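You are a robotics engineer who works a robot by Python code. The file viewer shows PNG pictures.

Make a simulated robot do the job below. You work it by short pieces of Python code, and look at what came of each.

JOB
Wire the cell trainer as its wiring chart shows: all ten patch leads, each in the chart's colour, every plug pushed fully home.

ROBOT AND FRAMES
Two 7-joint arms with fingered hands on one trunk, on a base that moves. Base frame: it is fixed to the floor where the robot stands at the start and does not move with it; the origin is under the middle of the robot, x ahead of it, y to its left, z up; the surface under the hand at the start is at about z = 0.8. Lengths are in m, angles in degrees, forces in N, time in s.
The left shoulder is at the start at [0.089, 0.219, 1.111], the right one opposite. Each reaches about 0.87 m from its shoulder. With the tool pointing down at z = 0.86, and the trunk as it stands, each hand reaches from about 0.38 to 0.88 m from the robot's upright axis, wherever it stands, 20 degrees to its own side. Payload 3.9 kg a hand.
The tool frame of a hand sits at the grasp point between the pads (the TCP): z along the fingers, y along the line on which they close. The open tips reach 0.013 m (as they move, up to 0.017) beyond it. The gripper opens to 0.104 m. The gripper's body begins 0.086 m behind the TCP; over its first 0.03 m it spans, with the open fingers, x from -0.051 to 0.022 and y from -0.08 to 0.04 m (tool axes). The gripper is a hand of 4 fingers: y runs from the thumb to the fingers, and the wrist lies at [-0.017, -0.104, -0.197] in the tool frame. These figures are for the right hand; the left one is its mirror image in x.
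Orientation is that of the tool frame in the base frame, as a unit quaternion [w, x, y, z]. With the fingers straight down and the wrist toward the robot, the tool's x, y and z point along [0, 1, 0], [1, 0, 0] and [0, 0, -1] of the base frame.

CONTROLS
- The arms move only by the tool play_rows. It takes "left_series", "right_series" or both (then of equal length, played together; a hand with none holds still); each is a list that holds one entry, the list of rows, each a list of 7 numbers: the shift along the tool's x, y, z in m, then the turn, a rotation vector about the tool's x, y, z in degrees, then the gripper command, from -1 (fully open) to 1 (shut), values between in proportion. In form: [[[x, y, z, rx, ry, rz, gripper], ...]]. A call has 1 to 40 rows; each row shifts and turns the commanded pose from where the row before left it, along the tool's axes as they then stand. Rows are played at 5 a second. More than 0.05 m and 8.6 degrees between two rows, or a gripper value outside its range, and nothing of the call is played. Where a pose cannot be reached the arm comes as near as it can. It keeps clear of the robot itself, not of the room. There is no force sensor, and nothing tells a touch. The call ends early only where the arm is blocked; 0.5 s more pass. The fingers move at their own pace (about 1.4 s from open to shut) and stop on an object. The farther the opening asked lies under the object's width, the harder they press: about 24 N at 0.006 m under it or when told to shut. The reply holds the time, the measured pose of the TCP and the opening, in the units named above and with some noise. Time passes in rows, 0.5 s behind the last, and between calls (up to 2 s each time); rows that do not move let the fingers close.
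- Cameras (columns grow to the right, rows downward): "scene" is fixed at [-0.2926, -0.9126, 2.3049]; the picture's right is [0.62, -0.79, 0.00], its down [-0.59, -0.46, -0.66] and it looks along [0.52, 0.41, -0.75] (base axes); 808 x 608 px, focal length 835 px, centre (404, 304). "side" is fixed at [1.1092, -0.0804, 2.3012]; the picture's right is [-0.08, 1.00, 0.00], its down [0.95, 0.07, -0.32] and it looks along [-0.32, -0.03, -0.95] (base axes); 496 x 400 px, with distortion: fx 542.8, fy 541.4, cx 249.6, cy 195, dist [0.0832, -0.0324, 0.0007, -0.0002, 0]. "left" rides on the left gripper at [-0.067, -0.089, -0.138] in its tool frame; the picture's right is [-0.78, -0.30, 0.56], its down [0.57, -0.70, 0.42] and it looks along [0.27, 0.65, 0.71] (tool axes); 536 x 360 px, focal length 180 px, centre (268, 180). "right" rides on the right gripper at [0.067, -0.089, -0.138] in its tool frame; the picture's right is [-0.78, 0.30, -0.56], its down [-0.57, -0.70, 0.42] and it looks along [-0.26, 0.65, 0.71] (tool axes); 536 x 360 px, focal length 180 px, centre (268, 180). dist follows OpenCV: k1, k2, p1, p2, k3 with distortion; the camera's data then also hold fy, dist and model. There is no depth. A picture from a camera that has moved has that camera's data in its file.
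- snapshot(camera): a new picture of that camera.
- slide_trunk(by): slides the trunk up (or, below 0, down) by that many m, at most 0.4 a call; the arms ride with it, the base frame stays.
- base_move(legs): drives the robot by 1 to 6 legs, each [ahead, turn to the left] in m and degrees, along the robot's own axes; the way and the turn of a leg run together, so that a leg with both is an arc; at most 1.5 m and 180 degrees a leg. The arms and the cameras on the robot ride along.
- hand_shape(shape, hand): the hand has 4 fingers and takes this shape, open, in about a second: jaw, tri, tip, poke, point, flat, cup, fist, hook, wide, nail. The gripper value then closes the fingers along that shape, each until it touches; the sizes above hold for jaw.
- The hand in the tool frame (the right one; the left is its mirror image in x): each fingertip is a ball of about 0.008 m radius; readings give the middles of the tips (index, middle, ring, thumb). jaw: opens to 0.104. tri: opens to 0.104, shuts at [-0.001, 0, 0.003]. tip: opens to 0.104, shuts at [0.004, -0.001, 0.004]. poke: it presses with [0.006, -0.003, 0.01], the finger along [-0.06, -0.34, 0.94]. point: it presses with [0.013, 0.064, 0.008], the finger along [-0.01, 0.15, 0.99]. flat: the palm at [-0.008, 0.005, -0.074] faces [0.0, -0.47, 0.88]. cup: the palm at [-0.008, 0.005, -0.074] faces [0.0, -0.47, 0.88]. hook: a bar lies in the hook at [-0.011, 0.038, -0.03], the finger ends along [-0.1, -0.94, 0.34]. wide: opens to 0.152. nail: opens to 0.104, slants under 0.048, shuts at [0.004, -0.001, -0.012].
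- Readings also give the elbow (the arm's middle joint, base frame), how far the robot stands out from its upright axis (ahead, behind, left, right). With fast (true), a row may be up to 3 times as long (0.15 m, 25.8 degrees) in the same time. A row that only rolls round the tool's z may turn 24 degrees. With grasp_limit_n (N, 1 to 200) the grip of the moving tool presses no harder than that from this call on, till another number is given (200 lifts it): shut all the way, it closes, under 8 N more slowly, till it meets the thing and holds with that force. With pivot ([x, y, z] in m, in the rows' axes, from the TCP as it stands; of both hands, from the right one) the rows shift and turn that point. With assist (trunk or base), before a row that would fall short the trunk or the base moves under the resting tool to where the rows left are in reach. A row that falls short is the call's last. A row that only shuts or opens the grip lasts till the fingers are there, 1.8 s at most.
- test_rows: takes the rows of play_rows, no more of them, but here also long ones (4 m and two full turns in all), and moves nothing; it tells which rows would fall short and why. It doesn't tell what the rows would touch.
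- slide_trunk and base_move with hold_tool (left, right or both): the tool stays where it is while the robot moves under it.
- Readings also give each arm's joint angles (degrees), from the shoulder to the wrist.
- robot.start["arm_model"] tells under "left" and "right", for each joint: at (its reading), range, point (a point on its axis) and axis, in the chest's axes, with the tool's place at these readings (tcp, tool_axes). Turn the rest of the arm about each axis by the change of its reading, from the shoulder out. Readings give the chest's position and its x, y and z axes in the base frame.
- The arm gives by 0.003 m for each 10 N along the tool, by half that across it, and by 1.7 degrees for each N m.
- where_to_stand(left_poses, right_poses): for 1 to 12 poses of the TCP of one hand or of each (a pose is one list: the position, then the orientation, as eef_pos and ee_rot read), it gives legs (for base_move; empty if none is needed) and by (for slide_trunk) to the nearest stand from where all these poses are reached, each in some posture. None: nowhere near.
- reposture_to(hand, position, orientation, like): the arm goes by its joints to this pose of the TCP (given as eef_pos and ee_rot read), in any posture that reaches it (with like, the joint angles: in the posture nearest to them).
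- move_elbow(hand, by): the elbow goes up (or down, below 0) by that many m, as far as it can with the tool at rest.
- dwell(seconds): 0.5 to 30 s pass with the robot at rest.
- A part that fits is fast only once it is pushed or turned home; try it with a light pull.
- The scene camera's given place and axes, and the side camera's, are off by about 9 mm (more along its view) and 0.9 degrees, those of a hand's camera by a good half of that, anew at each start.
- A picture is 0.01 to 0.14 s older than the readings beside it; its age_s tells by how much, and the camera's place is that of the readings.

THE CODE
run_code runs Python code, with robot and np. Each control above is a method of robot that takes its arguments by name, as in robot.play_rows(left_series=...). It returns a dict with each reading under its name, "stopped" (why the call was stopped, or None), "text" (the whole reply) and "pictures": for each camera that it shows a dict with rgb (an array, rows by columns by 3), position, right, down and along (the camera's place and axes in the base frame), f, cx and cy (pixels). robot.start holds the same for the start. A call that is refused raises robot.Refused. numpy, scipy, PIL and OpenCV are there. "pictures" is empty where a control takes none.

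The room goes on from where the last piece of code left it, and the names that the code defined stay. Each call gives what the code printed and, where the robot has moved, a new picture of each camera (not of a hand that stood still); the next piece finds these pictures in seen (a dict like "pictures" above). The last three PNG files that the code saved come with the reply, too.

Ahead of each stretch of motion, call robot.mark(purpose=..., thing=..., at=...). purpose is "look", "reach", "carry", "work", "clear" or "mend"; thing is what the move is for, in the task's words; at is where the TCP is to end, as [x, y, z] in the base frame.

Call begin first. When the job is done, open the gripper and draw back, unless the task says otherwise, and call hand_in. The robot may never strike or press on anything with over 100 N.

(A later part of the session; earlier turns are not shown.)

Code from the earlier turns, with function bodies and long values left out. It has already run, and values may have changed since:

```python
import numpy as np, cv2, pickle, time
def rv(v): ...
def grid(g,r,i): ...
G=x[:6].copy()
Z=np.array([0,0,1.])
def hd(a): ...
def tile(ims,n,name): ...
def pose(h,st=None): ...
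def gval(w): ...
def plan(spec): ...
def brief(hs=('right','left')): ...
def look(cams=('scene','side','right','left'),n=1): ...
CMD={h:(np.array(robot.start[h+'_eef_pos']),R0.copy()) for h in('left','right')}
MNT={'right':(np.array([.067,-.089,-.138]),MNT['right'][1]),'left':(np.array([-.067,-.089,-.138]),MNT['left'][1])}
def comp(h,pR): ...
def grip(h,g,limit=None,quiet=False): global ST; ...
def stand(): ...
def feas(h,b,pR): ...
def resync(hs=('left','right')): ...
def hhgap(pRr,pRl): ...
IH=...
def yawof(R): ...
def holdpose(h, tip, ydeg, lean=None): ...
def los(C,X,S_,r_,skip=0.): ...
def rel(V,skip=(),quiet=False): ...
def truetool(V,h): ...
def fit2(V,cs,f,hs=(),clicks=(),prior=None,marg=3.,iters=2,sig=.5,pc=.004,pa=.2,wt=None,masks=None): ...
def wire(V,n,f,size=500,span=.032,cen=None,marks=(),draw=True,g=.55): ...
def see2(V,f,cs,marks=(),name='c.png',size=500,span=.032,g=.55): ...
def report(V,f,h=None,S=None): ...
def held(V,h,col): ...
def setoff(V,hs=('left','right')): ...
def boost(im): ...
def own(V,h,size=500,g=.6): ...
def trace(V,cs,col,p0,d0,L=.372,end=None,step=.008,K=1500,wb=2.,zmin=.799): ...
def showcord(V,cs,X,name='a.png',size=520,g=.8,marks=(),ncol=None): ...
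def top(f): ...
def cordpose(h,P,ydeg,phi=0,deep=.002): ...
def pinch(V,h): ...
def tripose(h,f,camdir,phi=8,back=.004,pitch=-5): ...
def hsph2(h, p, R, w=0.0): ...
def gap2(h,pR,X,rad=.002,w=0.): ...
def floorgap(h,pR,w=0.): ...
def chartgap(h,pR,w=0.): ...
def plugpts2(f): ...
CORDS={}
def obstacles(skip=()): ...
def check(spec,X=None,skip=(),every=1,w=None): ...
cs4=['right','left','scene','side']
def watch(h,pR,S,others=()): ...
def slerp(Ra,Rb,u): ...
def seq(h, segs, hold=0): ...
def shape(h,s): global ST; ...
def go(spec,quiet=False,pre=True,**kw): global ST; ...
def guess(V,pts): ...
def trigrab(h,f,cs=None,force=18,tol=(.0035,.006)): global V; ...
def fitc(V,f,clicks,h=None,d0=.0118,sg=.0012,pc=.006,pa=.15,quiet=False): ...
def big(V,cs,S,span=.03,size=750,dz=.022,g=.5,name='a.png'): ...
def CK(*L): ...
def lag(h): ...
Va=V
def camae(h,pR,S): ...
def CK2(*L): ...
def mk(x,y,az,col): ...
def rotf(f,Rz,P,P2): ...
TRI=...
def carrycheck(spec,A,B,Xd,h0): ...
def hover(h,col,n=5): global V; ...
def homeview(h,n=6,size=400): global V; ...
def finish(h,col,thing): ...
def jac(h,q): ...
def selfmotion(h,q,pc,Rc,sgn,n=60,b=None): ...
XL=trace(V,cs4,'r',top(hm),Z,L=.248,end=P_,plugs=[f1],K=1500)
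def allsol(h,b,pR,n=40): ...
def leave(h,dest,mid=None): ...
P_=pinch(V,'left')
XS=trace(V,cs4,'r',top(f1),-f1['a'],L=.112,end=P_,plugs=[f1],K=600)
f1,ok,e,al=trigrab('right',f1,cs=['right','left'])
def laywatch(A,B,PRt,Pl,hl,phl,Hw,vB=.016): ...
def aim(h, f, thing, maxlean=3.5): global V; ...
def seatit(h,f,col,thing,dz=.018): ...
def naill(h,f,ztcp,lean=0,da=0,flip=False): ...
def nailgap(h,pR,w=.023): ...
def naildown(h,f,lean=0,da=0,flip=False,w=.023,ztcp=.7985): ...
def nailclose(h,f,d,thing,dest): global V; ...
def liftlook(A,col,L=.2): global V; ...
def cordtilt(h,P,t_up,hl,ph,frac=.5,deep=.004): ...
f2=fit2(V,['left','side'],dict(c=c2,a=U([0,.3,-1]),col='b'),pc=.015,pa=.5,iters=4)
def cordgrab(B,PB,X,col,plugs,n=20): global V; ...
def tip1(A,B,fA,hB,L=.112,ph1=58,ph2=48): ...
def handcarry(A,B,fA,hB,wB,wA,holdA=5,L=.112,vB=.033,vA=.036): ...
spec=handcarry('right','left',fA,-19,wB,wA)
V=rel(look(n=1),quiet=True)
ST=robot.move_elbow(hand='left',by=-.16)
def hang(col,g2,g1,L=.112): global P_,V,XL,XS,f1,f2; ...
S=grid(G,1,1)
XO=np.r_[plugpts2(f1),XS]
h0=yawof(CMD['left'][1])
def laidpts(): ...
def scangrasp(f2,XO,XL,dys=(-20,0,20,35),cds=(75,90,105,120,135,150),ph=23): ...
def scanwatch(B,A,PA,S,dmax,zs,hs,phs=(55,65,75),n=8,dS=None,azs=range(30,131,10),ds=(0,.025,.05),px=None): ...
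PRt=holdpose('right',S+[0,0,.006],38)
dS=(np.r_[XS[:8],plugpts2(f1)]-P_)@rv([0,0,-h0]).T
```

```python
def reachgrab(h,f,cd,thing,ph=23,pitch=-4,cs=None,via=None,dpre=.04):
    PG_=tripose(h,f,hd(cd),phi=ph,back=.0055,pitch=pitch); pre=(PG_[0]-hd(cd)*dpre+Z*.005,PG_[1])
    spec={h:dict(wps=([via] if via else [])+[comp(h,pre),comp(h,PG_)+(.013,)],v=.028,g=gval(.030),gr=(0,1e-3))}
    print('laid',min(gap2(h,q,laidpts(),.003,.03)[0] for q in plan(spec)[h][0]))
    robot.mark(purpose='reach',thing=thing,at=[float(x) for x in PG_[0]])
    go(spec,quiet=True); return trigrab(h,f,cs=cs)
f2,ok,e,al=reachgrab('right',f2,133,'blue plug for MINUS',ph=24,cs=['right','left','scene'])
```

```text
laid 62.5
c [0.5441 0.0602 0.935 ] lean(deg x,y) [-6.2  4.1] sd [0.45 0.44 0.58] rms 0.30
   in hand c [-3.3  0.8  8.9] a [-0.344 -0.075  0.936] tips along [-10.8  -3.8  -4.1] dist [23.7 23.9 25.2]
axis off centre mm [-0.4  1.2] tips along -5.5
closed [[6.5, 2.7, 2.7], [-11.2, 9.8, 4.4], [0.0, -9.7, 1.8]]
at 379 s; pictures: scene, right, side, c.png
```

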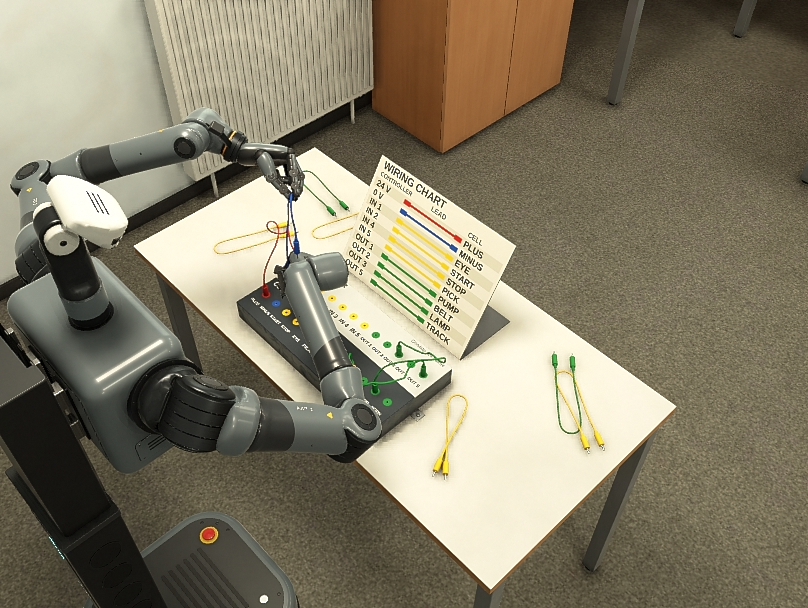

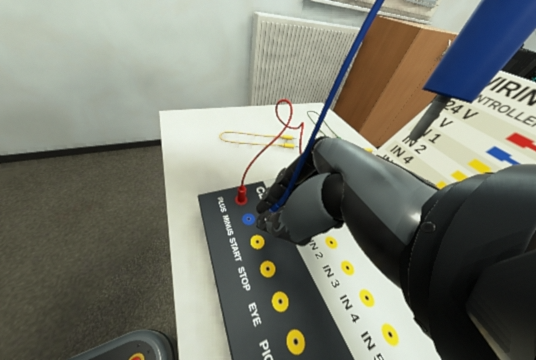

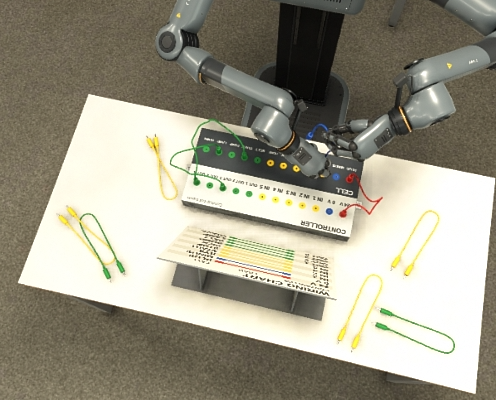

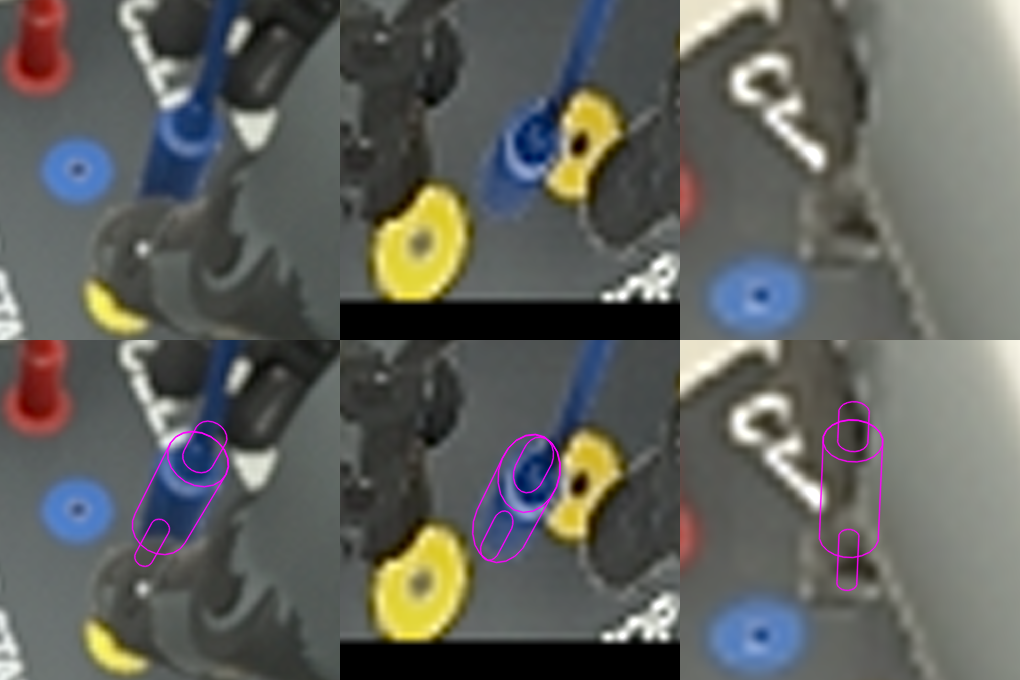

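```python
V=rel(look(n=5),quiet=True); print(np.round(np.array(ST['right_fingertips'])[[0,1,3]]*1e3,1).tolist()); brief(['right'])
big(V,['right','left'],f2['c']-[0,0,.02],span=.027,dz=.02)
```

```text
[[6.5, 2.7, 2.7], [-11.2, 9.8, 4.4], [0.0, -9.7, 1.8]]
right pos [0.543  0.059  0.9441] err mm [-0.5  1.1  1.3] deg [-0.11  0.   -0.23] w 0.0008 q [45.1, 29.1, -54.3, 104.4, 63.3, -55.0, 27.2] el [ 0.29 -0.35  1.07]
   tips [[0.0065, 0.0027, 0.0027], [-0.0112, 0.0098, 0.0044], [-0.0298, -0.0067, -0.0581], [0.0, -0.0097, 0.0018]]
clock 379.0 chest [0.0372, 0.0024, 1.2331] base [0.0385, 0.0021, -8.2]
at 379 s; pictures: a.png
```

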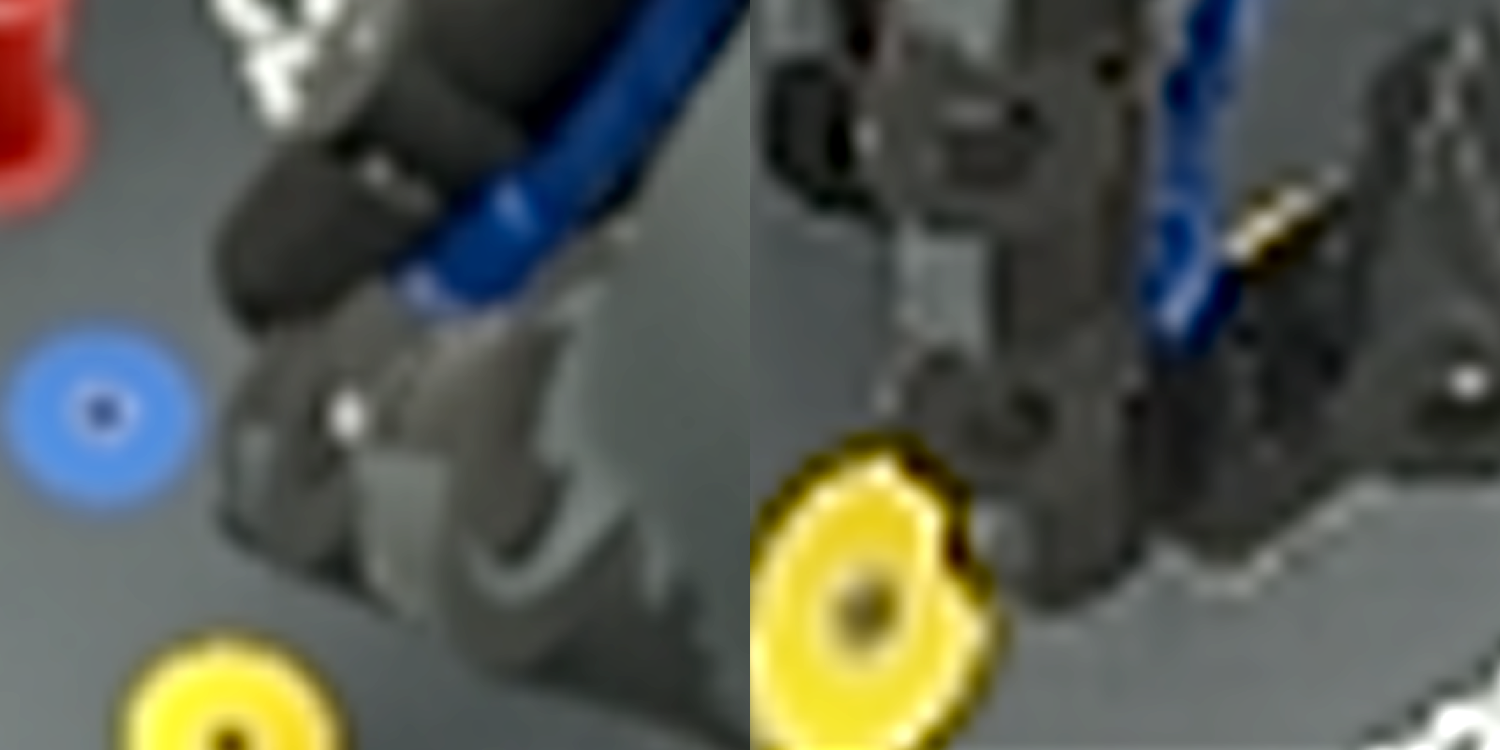

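```python
cl=CK(('right','ring',418,292,.5),('right','ring',470,310,.5),('right','top',528,205,.8),('left','ring',1178,322,.6),('left','top',1185,215,1.2))
f=fitc(V,dict(f2),cl,None,pc=.005,pa=.15); report(V,f,'right')
tile([own(V,'right',450,.5),own(Va,'right',450,.5)],2,'b.png'); see2(V,f,['right','left'],span=.027,size=350)
```

```text
residuals [('r', 'ring', [0.3]), ('r', 'ring', [-0.5]), ('r', 'top', [-0.7, -0.5]), ('l', 'ring', [-0.1]), ('l', 'top', [-0.2, -1.1])]
c [0.5468 0.0612 0.9364] lean(deg x,y) [-7.9  9.8] sd [4.84 5.41 1.73] rms 0.58
   in hand c [-3.7  3.4  7.2] a [-0.253 -0.033  0.967] tips along [-6.9 -1.  -5.7] dist [ 8.8 10.1 13.5]
at 379 s; pictures: b.png, c.png
```

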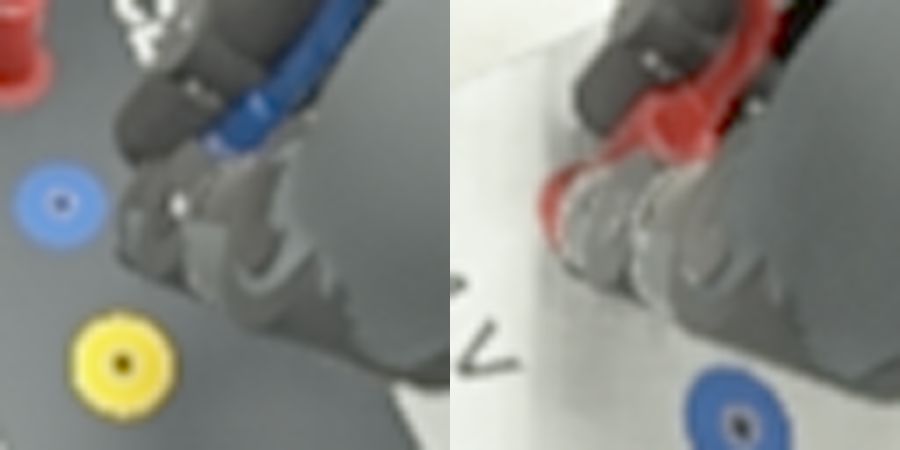

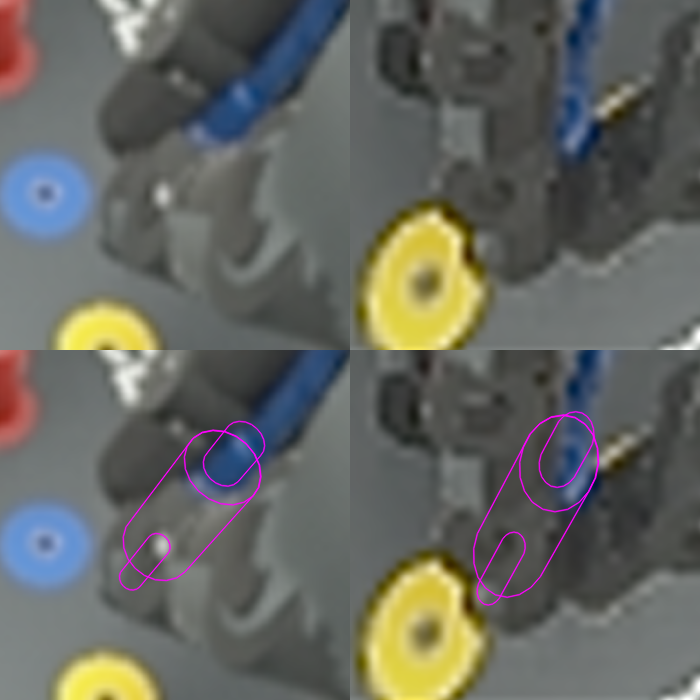

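```python
robot.mark(purpose='mend',thing='blue plug for MINUS: grip it anew, centred',at=[float(x) for x in pose('right')[0]])
grip('right',gval(.028),quiet=True)
V=rel(look(n=1),quiet=True); V=rel(look(n=6),quiet=True); setoff(V)
f=fit2(V,['right','left'],f2,hs=['right'],pc=.005,pa=.15); report(V,f,'right')
big(V,['right','left'],f2['c']-[0,0,.02],span=.027,dz=.02); see2(V,f,['right','left'],span=.027,size=350)
```

```text
c [0.5469 0.0627 0.9369] lean(deg x,y) [-7.   2.7] sd [0.41 0.45 0.51] rms 0.21
   in hand c [-2.6  4.5  7.3] a [-0.352 -0.103  0.93 ] tips along [-9.8 -2.2 -2.2] dist [18.7 19.9 28.3]
at 380 s; pictures: scene, right, side, a.png, c.png
```

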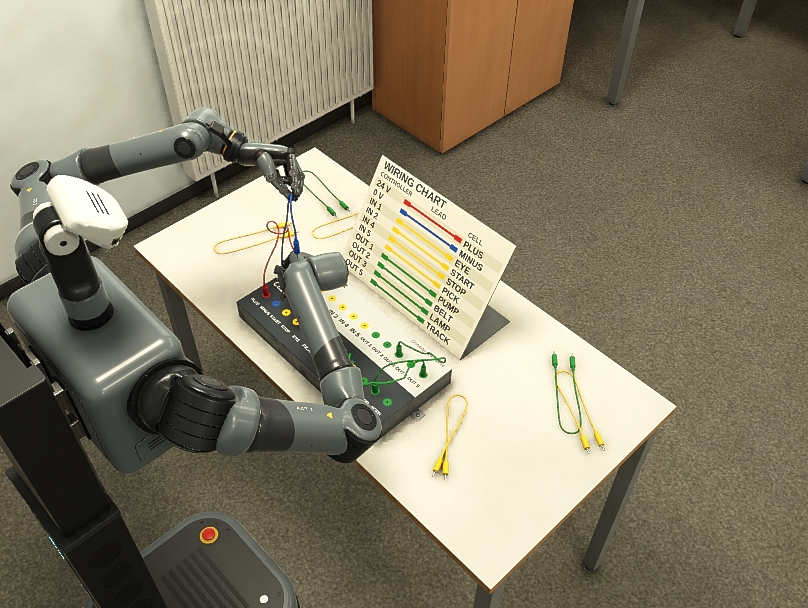

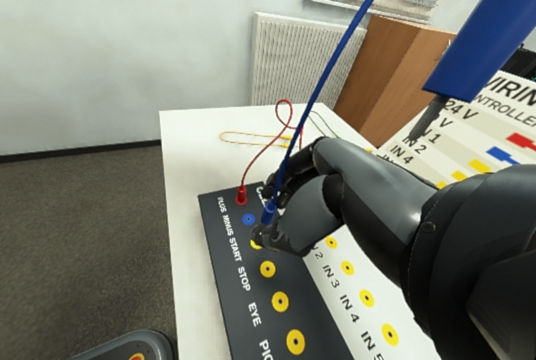

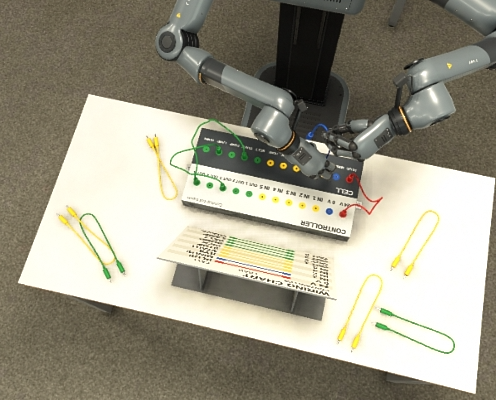

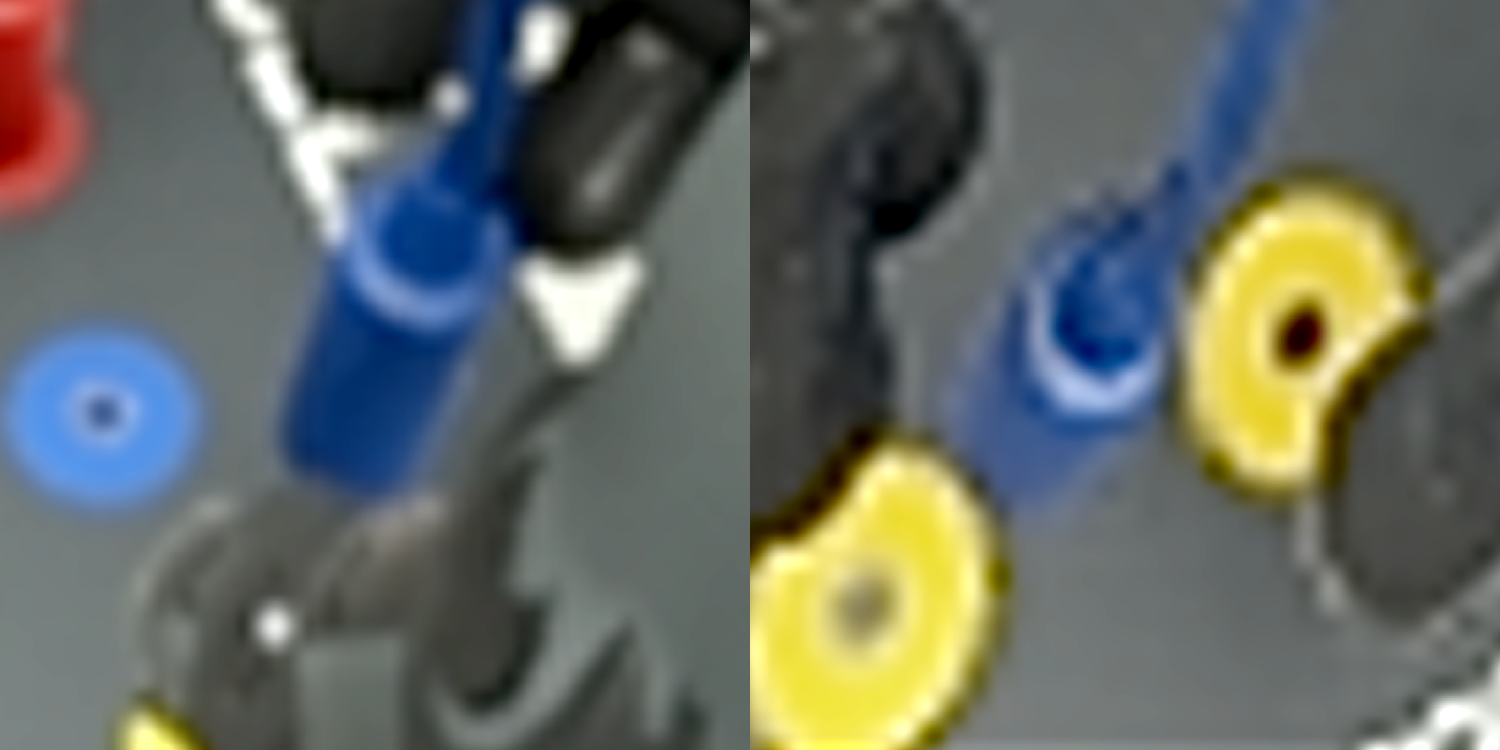

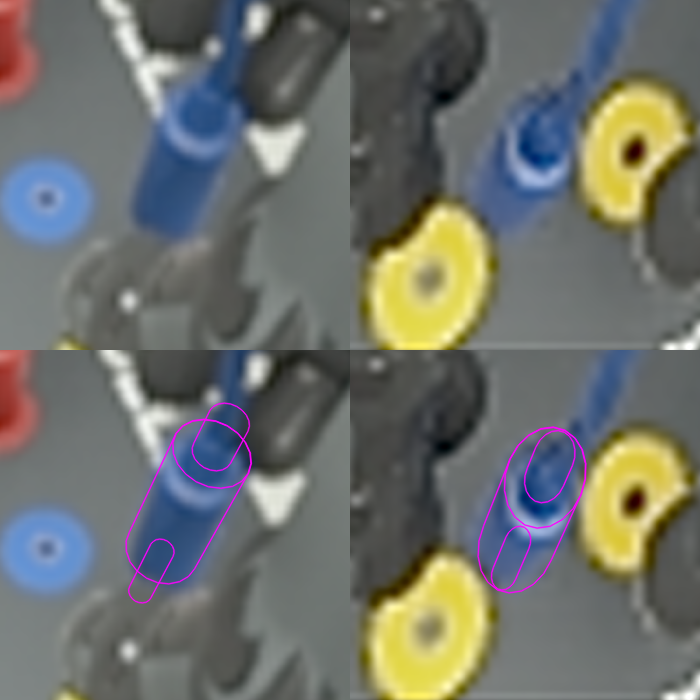

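```python
cl=CK(('right','rear',426,256,.4),('right','top',447,200,.8),('right','edge',322,285,.5),('right','edge',288,420,.5),('right','edge',466,365,.7),('right','edge',425,460,.7),('right','fring',305,478,.7),('left','rear',1100,338,.4),('left','edge',985,335,.7),('left','edge',1105,458,.7),('left','fring',985,492,.9))
f=fitc(V,dict(f),cl,None,pc=.006,pa=.15); report(V,f,'right'); see2(V,f,['right','left'],span=.027,size=350)
```

```text
residuals [('r', 'rear', [-0.5, 0.0]), ('r', 'top', [-0.5, -0.4]), ('r', 'edge', [0.0]), ('r', 'edge', [-0.3]), ('r', 'edge', [-0.1]), ('r', 'edge', [-0.4]), ('r', 'fring', [-0.3]), ('l', 'rear', [0.1, -0.8]), ('l', 'edge', [-0.2]), ('l', 'edge', [0.2]), ('l', 'fring', [-0.3])]
c [0.5473 0.0628 0.9318] lean(deg x,y) [-0.1  1.7] sd [0.88 1.03 0.83] rms 0.67
   in hand c [-5.1  4.6 11.7] a [-0.439 -0.023  0.898] tips along [-14.3  -5.   -9.7] dist [18.9 19.7 28.3]
at 380 s; pictures: c.png
```

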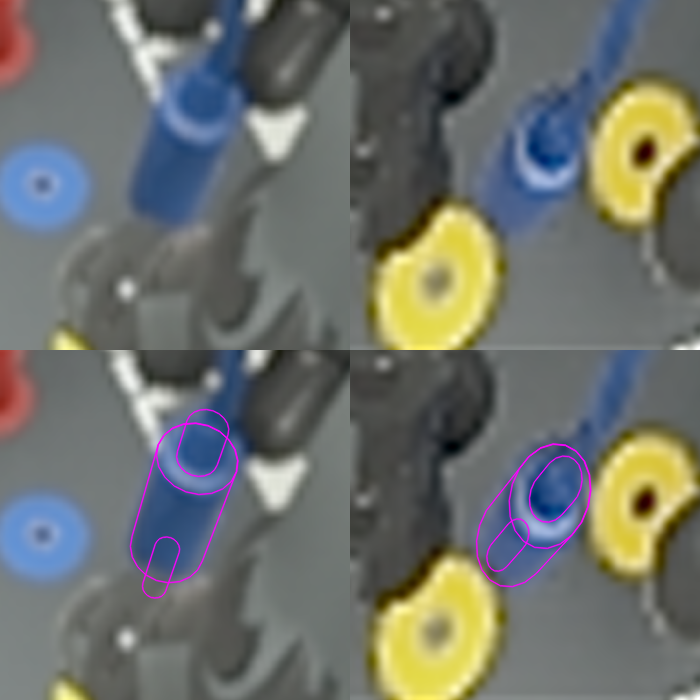

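```python
PG_=tripose('right',f,hd(133),phi=21,back=.004,pitch=-4); print((PG_[0]-truetool(V,'right')[0])*1e3,gap2('right',PG_,XO,.005,.028))
go({'right':dict(wps=[comp('right',PG_)],v=.006)},quiet=True)
grip('right',1,18,quiet=True); print(np.round(np.array(ST['right_fingertips'])[[0,1,3]]*1e3,1).tolist())
IH['right']=TRI['right']; PRt=holdpose('right',S+[0,0,.007],38); pr,Rr=CMD['right']
H=cordpose('left',np.array([.598,.275,1.008]),4,72,deep=.004); print(watch('left',H,S+[0,0,.004],[('right',PRt)]))
spec={'right':dict(T=seq('right',[dict(wps=[(np.r_[PRt[0][:2]*.8+pr[:2]*.2,.925],slerp(Rr,PRt[1],.7)),(PRt[0]+[0,0,.009],PRt[1]),comp('right',PRt)+(.008,)],v=.009,ramp=3)],hold=2)),
      'left':dict(wps=[cordpose('left',np.array(p),hh,ph,deep=.004) for p,hh,ph in(([.586,.11,1.155],-16,60),([.592,.2,1.09],-6,66))]+[H],v=.024,ramp=3)}
carrycheck(spec,'right','left',XO,h0); check(spec,every=3)
pp=plan(spec); Cc=laidpts(); print('dangling to laid',[round(np.linalg.norm((q[0]+dS@rv([0,0,yawof(q[1])]).T)[:,None]-Cc[None],axis=2).min()*1e3) for q in pp['left'][0]])
```

```text
[ 3.3851  3.2977 -4.7909] (12.2, (44, 4))
[[7.3, 7.6, 4.8], [-10.9, 7.6, 4.1], [0.5, -13.1, 2.0]]
az 102 el 43 d 0.38 depth 0.30 px [303. 312.] own 0.03 other (0.011, 9)
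dangling gap, span, hands [(13.9, 262, 101), (16.8, 255, 106), (16.6, 244, 114), (12.1, 233, 122), (7.9, 223, 119), (4.9, 215, 114), (5.7, 210, 110), (12.3, 207, 109), (21.3, 207, 113), (31.9, 209, 118), (44.2, 211, 123), (58.8, 212, 130), (73.3, 212, 136), (82.7, 213, 140), (85.8, 213, 141)]
 0 hh  101 | r [0.547 0.061 0.938] floor 70.3 chart 217 plugs 74.5 laid (66.6, (11, 101)) | l [0.584 0.044 1.196] floor 320.4 chart 309 plugs 289.2 laid (222.6, (31, 116))
 3 hh  122 | r [0.547 0.069 0.938] floor 70.0 chart 218 plugs 68.3 laid (59.5, (11, 101)) | l [0.585 0.094 1.166] floor 288.5 chart 301 plugs 253.9 laid (172.1, (31, 116))
 6 hh  110 | r [0.549 0.092 0.928] floor 61.2 chart 219 plugs 43.7 laid (33.6, (11, 101)) | l [0.589 0.158 1.123] floor 245.9 chart 294 plugs 217.7 laid (116.3, (31, 117))
 9 hh  118 | r [0.55  0.104 0.905] floor 39.0 chart 212 plugs 19.5 laid (13.8, (12, 101)) | l [0.593 0.216 1.076] floor 209.8 chart 295 plugs 185.5 laid (84.5, (31, 118))
12 hh  136 | r [0.55  0.103 0.893] floor 27.0 chart 206 plugs 14.7 laid (10.5, (13, 101)) | l [0.597 0.264 1.022] floor 179.4 chart 294 plugs 168.6 laid (70.3, (18, 119))
14 hh  141 | r [0.55  0.103 0.893] floor 27.0 chart 206 plugs 14.7 laid (10.5, (13, 101)) | l [0.598 0.275 1.009] floor 174.3 chart 293 plugs 166.9 laid (72.5, (18, 119))
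15 rows: every row is in reach
dangling to laid [217, 205, 186, 164, 141, 119, 97, 77, 59, 46, 43, 52, 66, 70, 71]
at 383 s; pictures: scene, right, side
```

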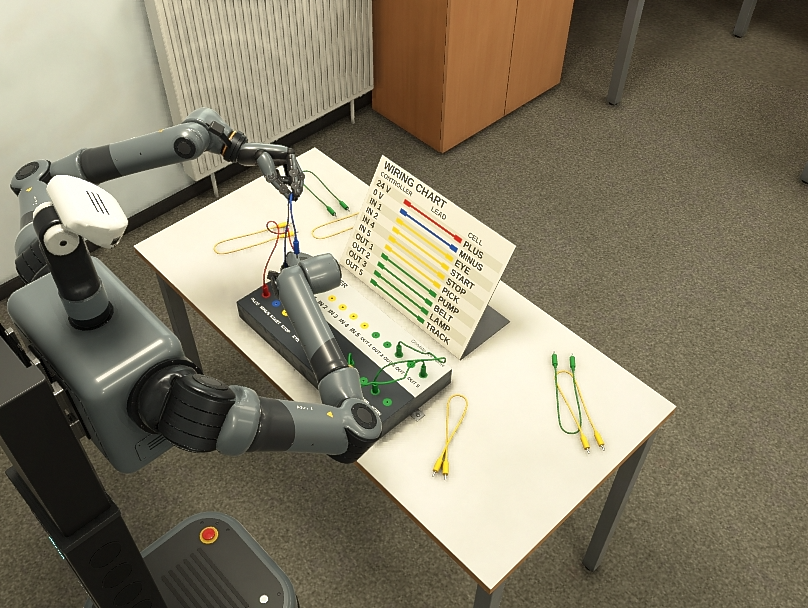

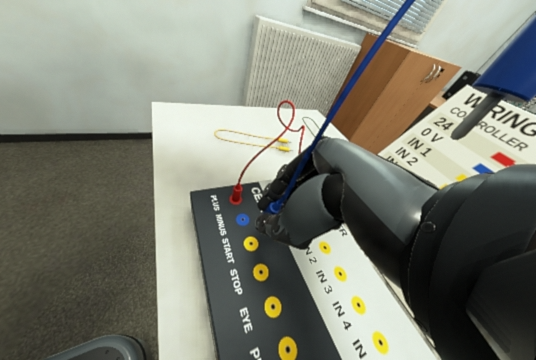

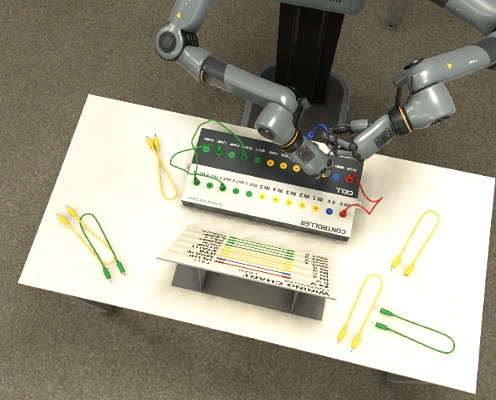

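```python
spec['left']=dict(wps=[cordpose('left',np.array(p),hh,ph,deep=.004) for p,hh,ph in(([.584,.12,1.168],-18,60),([.59,.21,1.10],-8,66))]+[H],v=.025,ramp=3)
carrycheck(spec,'right','left',XO,h0)
robot.mark(purpose='carry',thing='blue plug over MINUS',at=[float(x) for x in PRt[0]])
go(spec); print(ST['chest position']); hover('right','b')
```

```text
dangling gap, span, hands [(15.2, 263, 102), (21.3, 259, 110), (26.0, 252, 122), (26.5, 245, 133), (25.5, 238, 136), (23.3, 232, 132), (22.6, 226, 128), (27.0, 222, 126), (34.6, 220, 127), (43.4, 221, 130), (53.0, 220, 133), (63.5, 218, 136), (75.1, 215, 139), (83.1, 213, 141), (85.8, 213, 141)]
15 rows, clock 386.3
  right [0.549  0.1032 0.8934] err [-0.8  0.   0.9] w 0.0047 q [43, 20, -66, 100, 31, -52, 39]
  left [0.5999 0.274  1.008 ] err [ 1.9 -0.7 -1. ] w 0.0 q [-18, 54, 17, 110, 116, -42, 17]
[0.0387, 0.0021, 1.2349]
left n 3 dt [ 1.33  1.27 -0.36] dr [ 0.01 -0.    0.01] sd [0.77 1.34 1.15] max px 1.44
right n 5 dt [ 1.24 -0.77  0.46] dr [ 0.01 -0.    0.  ] sd [0.22 0.23 0.34] max px 0.08
 right true [0.5502 0.104  0.8934] minus cmd mm [0.47 0.83 0.85] deg [-0.17 -0.04  0.12] tips [[7.0, 7.4, 2.7], [-10.9, 7.6, 4.1], [1.9, -11.9, 1.8]]
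at 386 s; pictures: scene, right, left, side, a.png, b.png
```

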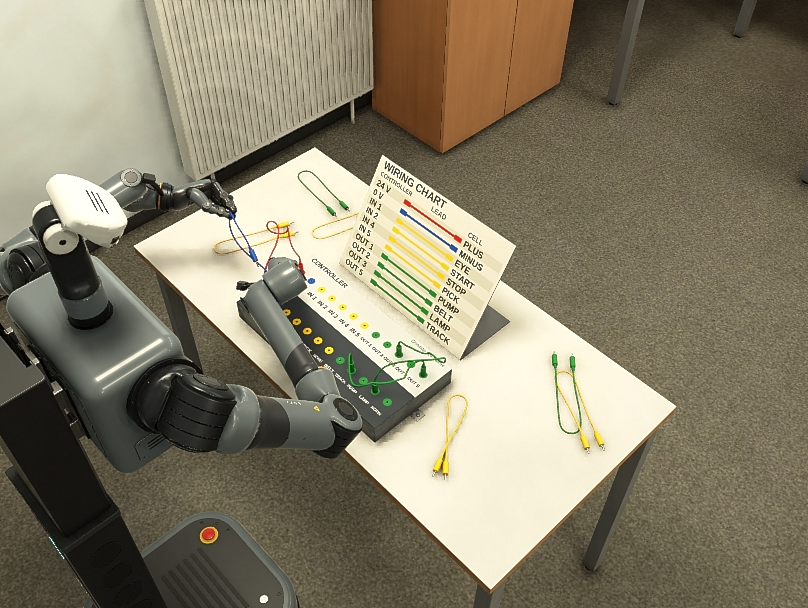

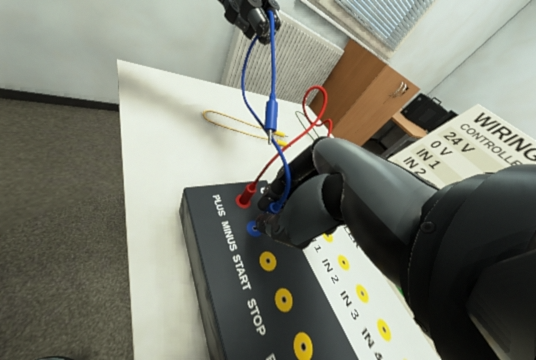

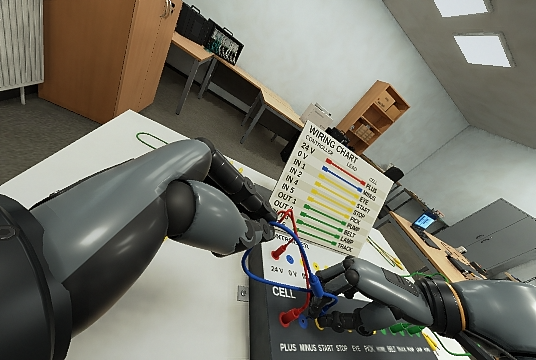

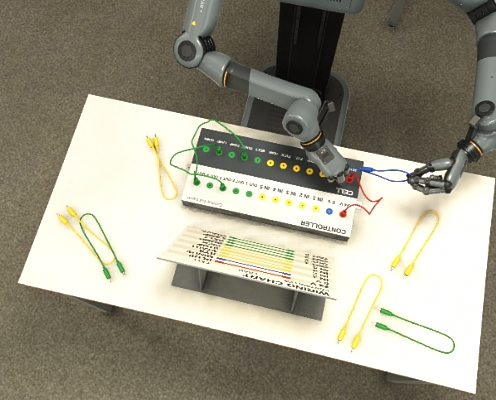

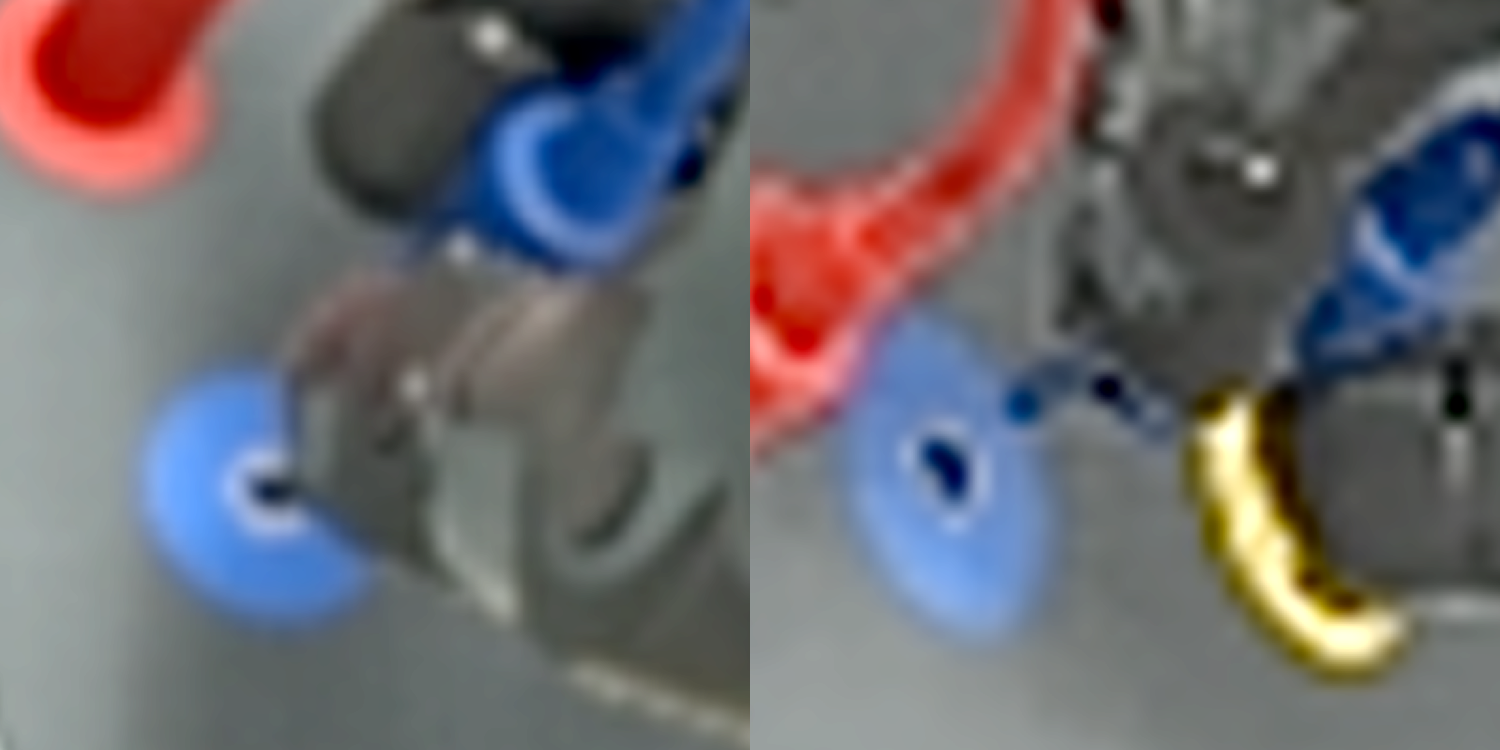

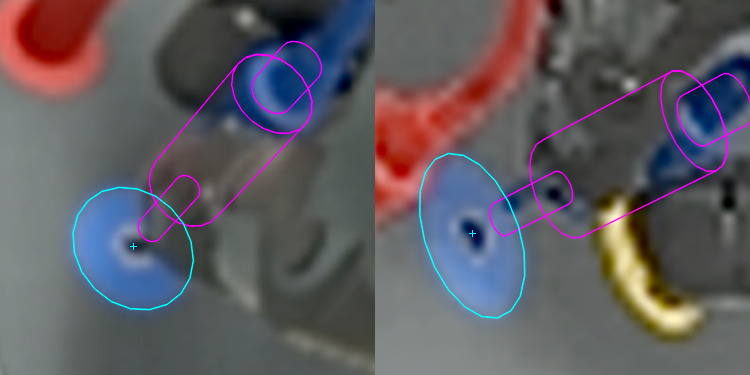

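```python
names=[k for k,v in globals().items() if callable(v) and getattr(v,'__module__',None) in (None,'__main__','builtins') or (callable(v) and hasattr(v,'__code__'))]
names=[k for k in names if hasattr(globals()[k],'__code__')]
hover('right','b')
```

```text
left n 2 dt [ 1.38  1.31 -0.33] dr [ 0.01 -0.    0.01] sd [0.77 1.34 1.15] max px 0.02
right n 5 dt [ 1.24 -0.77  0.45] dr [ 0.01 -0.    0.  ] sd [0.22 0.23 0.34] max px 0.08
 right true [0.5502 0.104  0.8934] minus cmd mm [0.47 0.83 0.84] deg [-0.17 -0.04  0.12] tips [[7.0, 7.4, 2.7], [-10.9, 7.6, 4.1], [1.9, -11.9, 1.8]]
at 386 s; pictures: a.png, b.png
```

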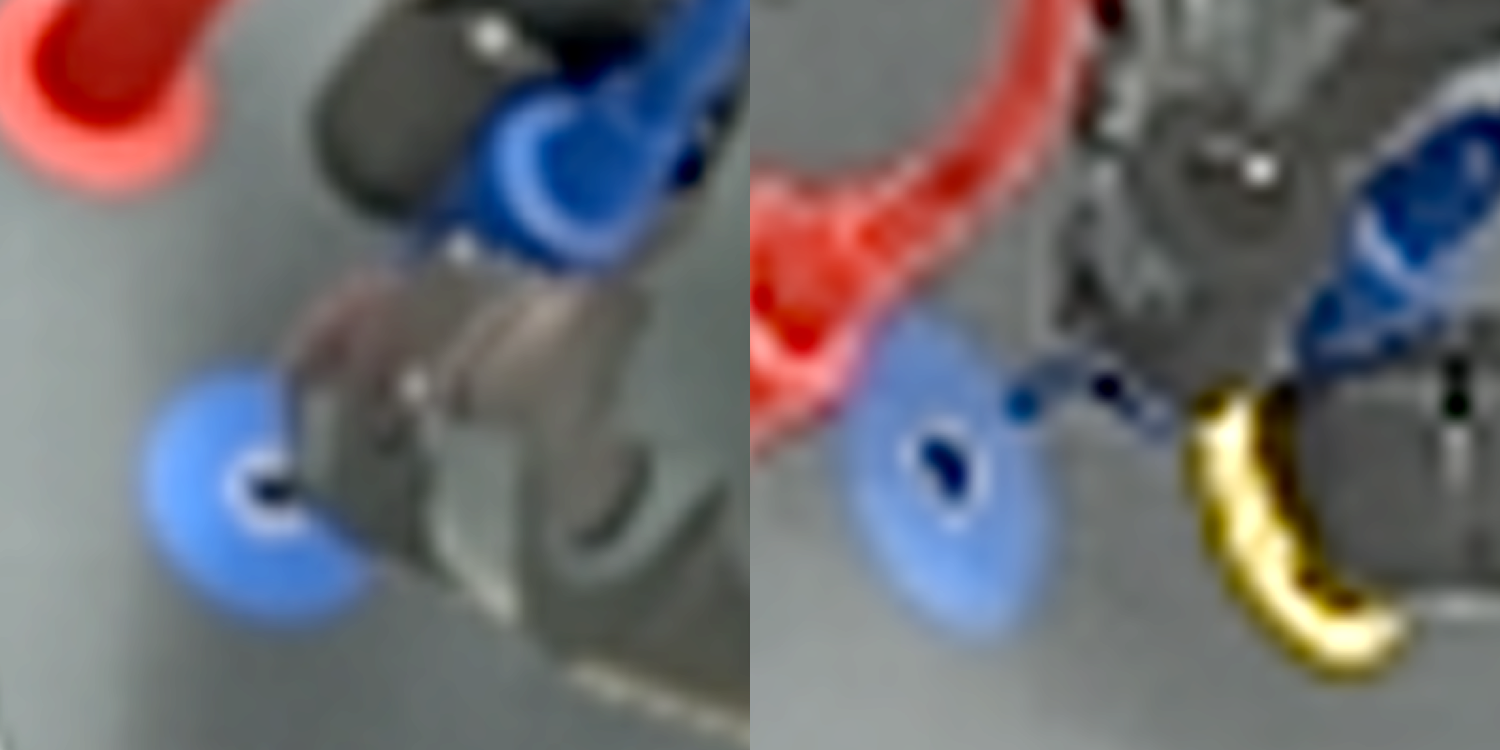

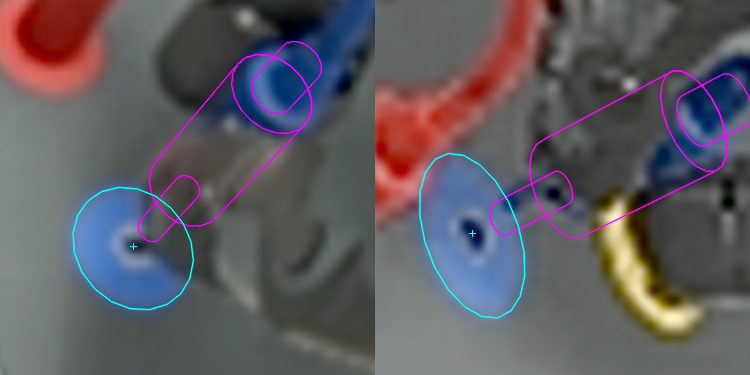

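```python
h='right'
ck=CK(('right','rear',572,178,.5),('right','top',632,108,.9),('right','edge',470,175,.5),('right','edge',405,255,.6),
      ('left','tip',1015,408,.5),('left','axis',1065,380,.6),('left','fring',1105,388,.7),('left','fring',1160,428,.7),('left','ring',1365,240,.6),('left','ring',1410,283,.6),('left','edge',1370,355,.6))
f=fitc(V,held(V,h,'b'),ck,h,pc=.004,pa=.1); report(V,f,h,S)
tile([boost(wire(V,n_,f,600,.027,cen=S+[0,0,.02],g=.5,marks=[S])) for n_ in('right','left')],2,'b.png')
```

```text
residuals [('r', 'rear', [0.1, 0.3]), ('r', 'top', [-0.1, 0.7]), ('r', 'edge', [-0.3]), ('r', 'edge', [-0.4]), ('l', 'tip', [0.4, -0.1]), ('l', 'axis', [-0.2]), ('l', 'fring', [0.1]), ('l', 'fring', [-0.3]), ('l', 'ring', [0.2]), ('l', 'ring', [-0.2]), ('l', 'edge', [-0.1])]
c [0.5527 0.1035 0.8883] lean(deg x,y) [ 0.8 -0.7] sd [0.51 0.91 0.62] rms 0.61
   tip-socket mm [ 1.32 -1.61  8.15]
   in hand c [-2.9  1.   4.7] a [-0.208 -0.126  0.97 ] tips along [-4.8  0.2 -2.2] dist [11.  10.4 13.9]
at 386 s; pictures: b.png
```

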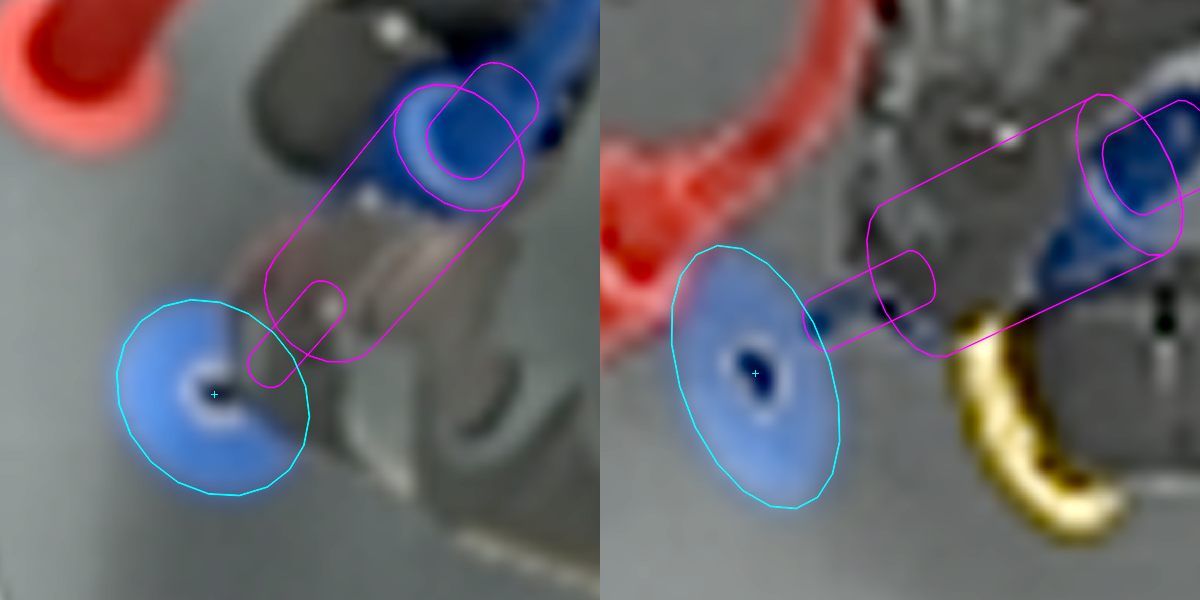

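```python
lg=aim(h,f,'blue plug into MINUS')
```

```text
moved [ -1.    1.4 -11.2] lag [ 0.3 -0.2  1. ]
[[7.2, 6.0, 3.0], [-10.9, 7.6, 4.1], [1.4, -10.3, 1.6]]
at 388 s; pictures: scene, right, side, a.png
```

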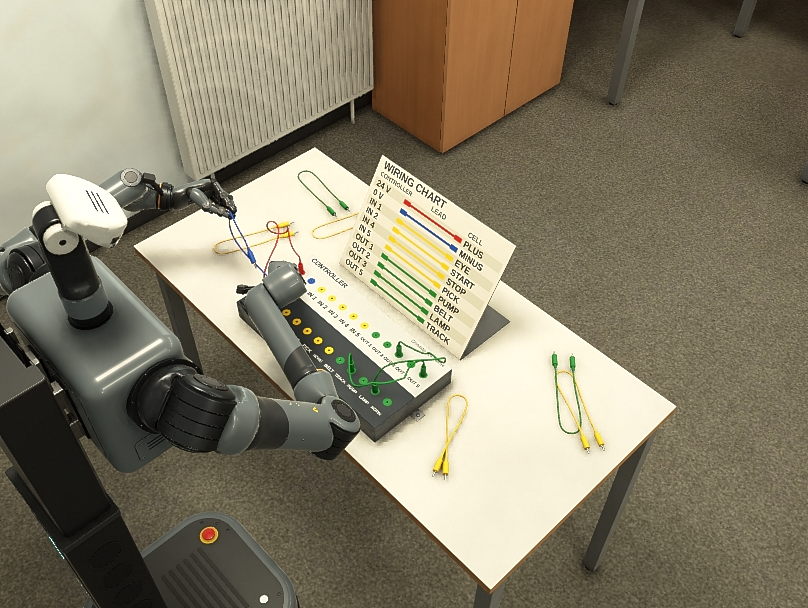

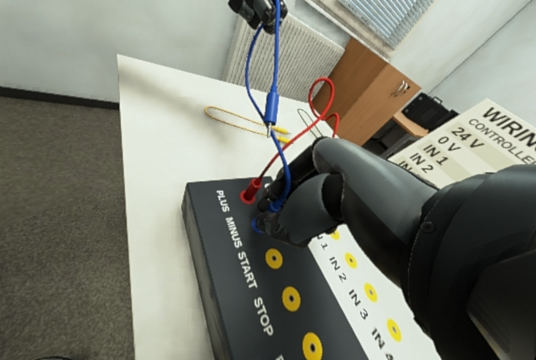

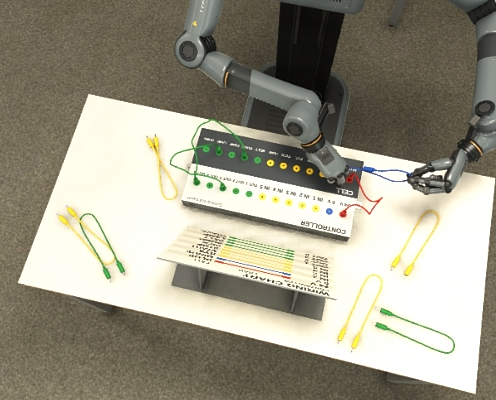

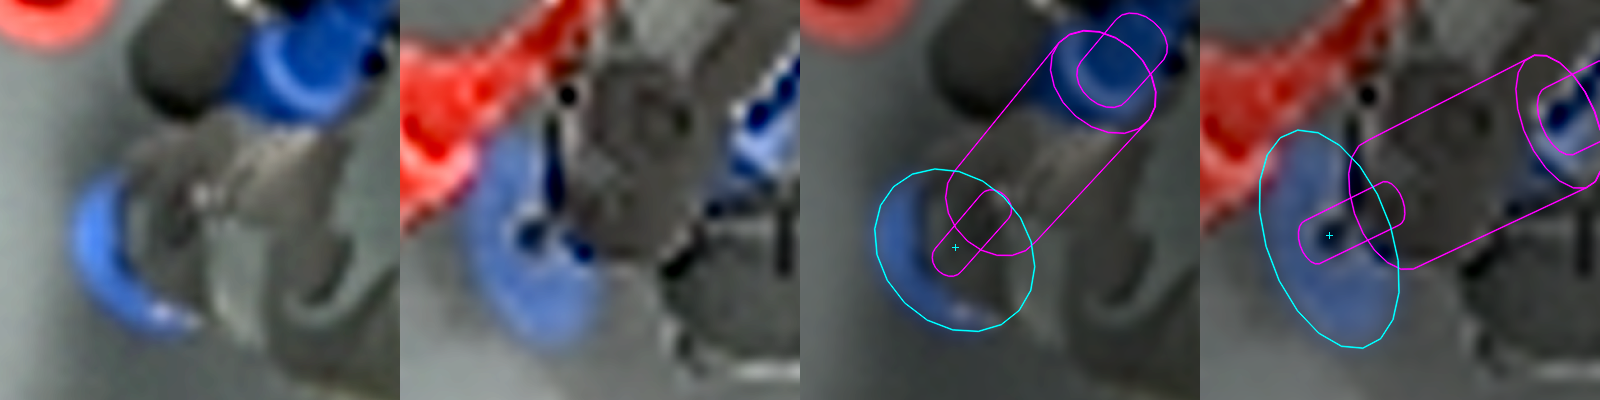

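```python
hover('right','b',n=6)
```

```text
left n 2 dt [ 0.75  1.03 -0.52] dr [ 0.01 -0.    0.  ] sd [0.75 1.28 1.12] max px 0.01
right n 5 dt [ 0.07  0.51 -0.49] dr [ 0.01  0.   -0.02] sd [0.22 0.21 0.33] max px 0.07
 right true [0.5492 0.1054 0.8822] minus cmd mm [0.77 0.64 1.82] deg [-0.18 -0.03  0.14] tips [[7.2, 6.0, 3.0], [-10.9, 7.6, 4.1], [1.4, -10.3, 1.6]]
at 388 s; pictures: a.png, b.png
```

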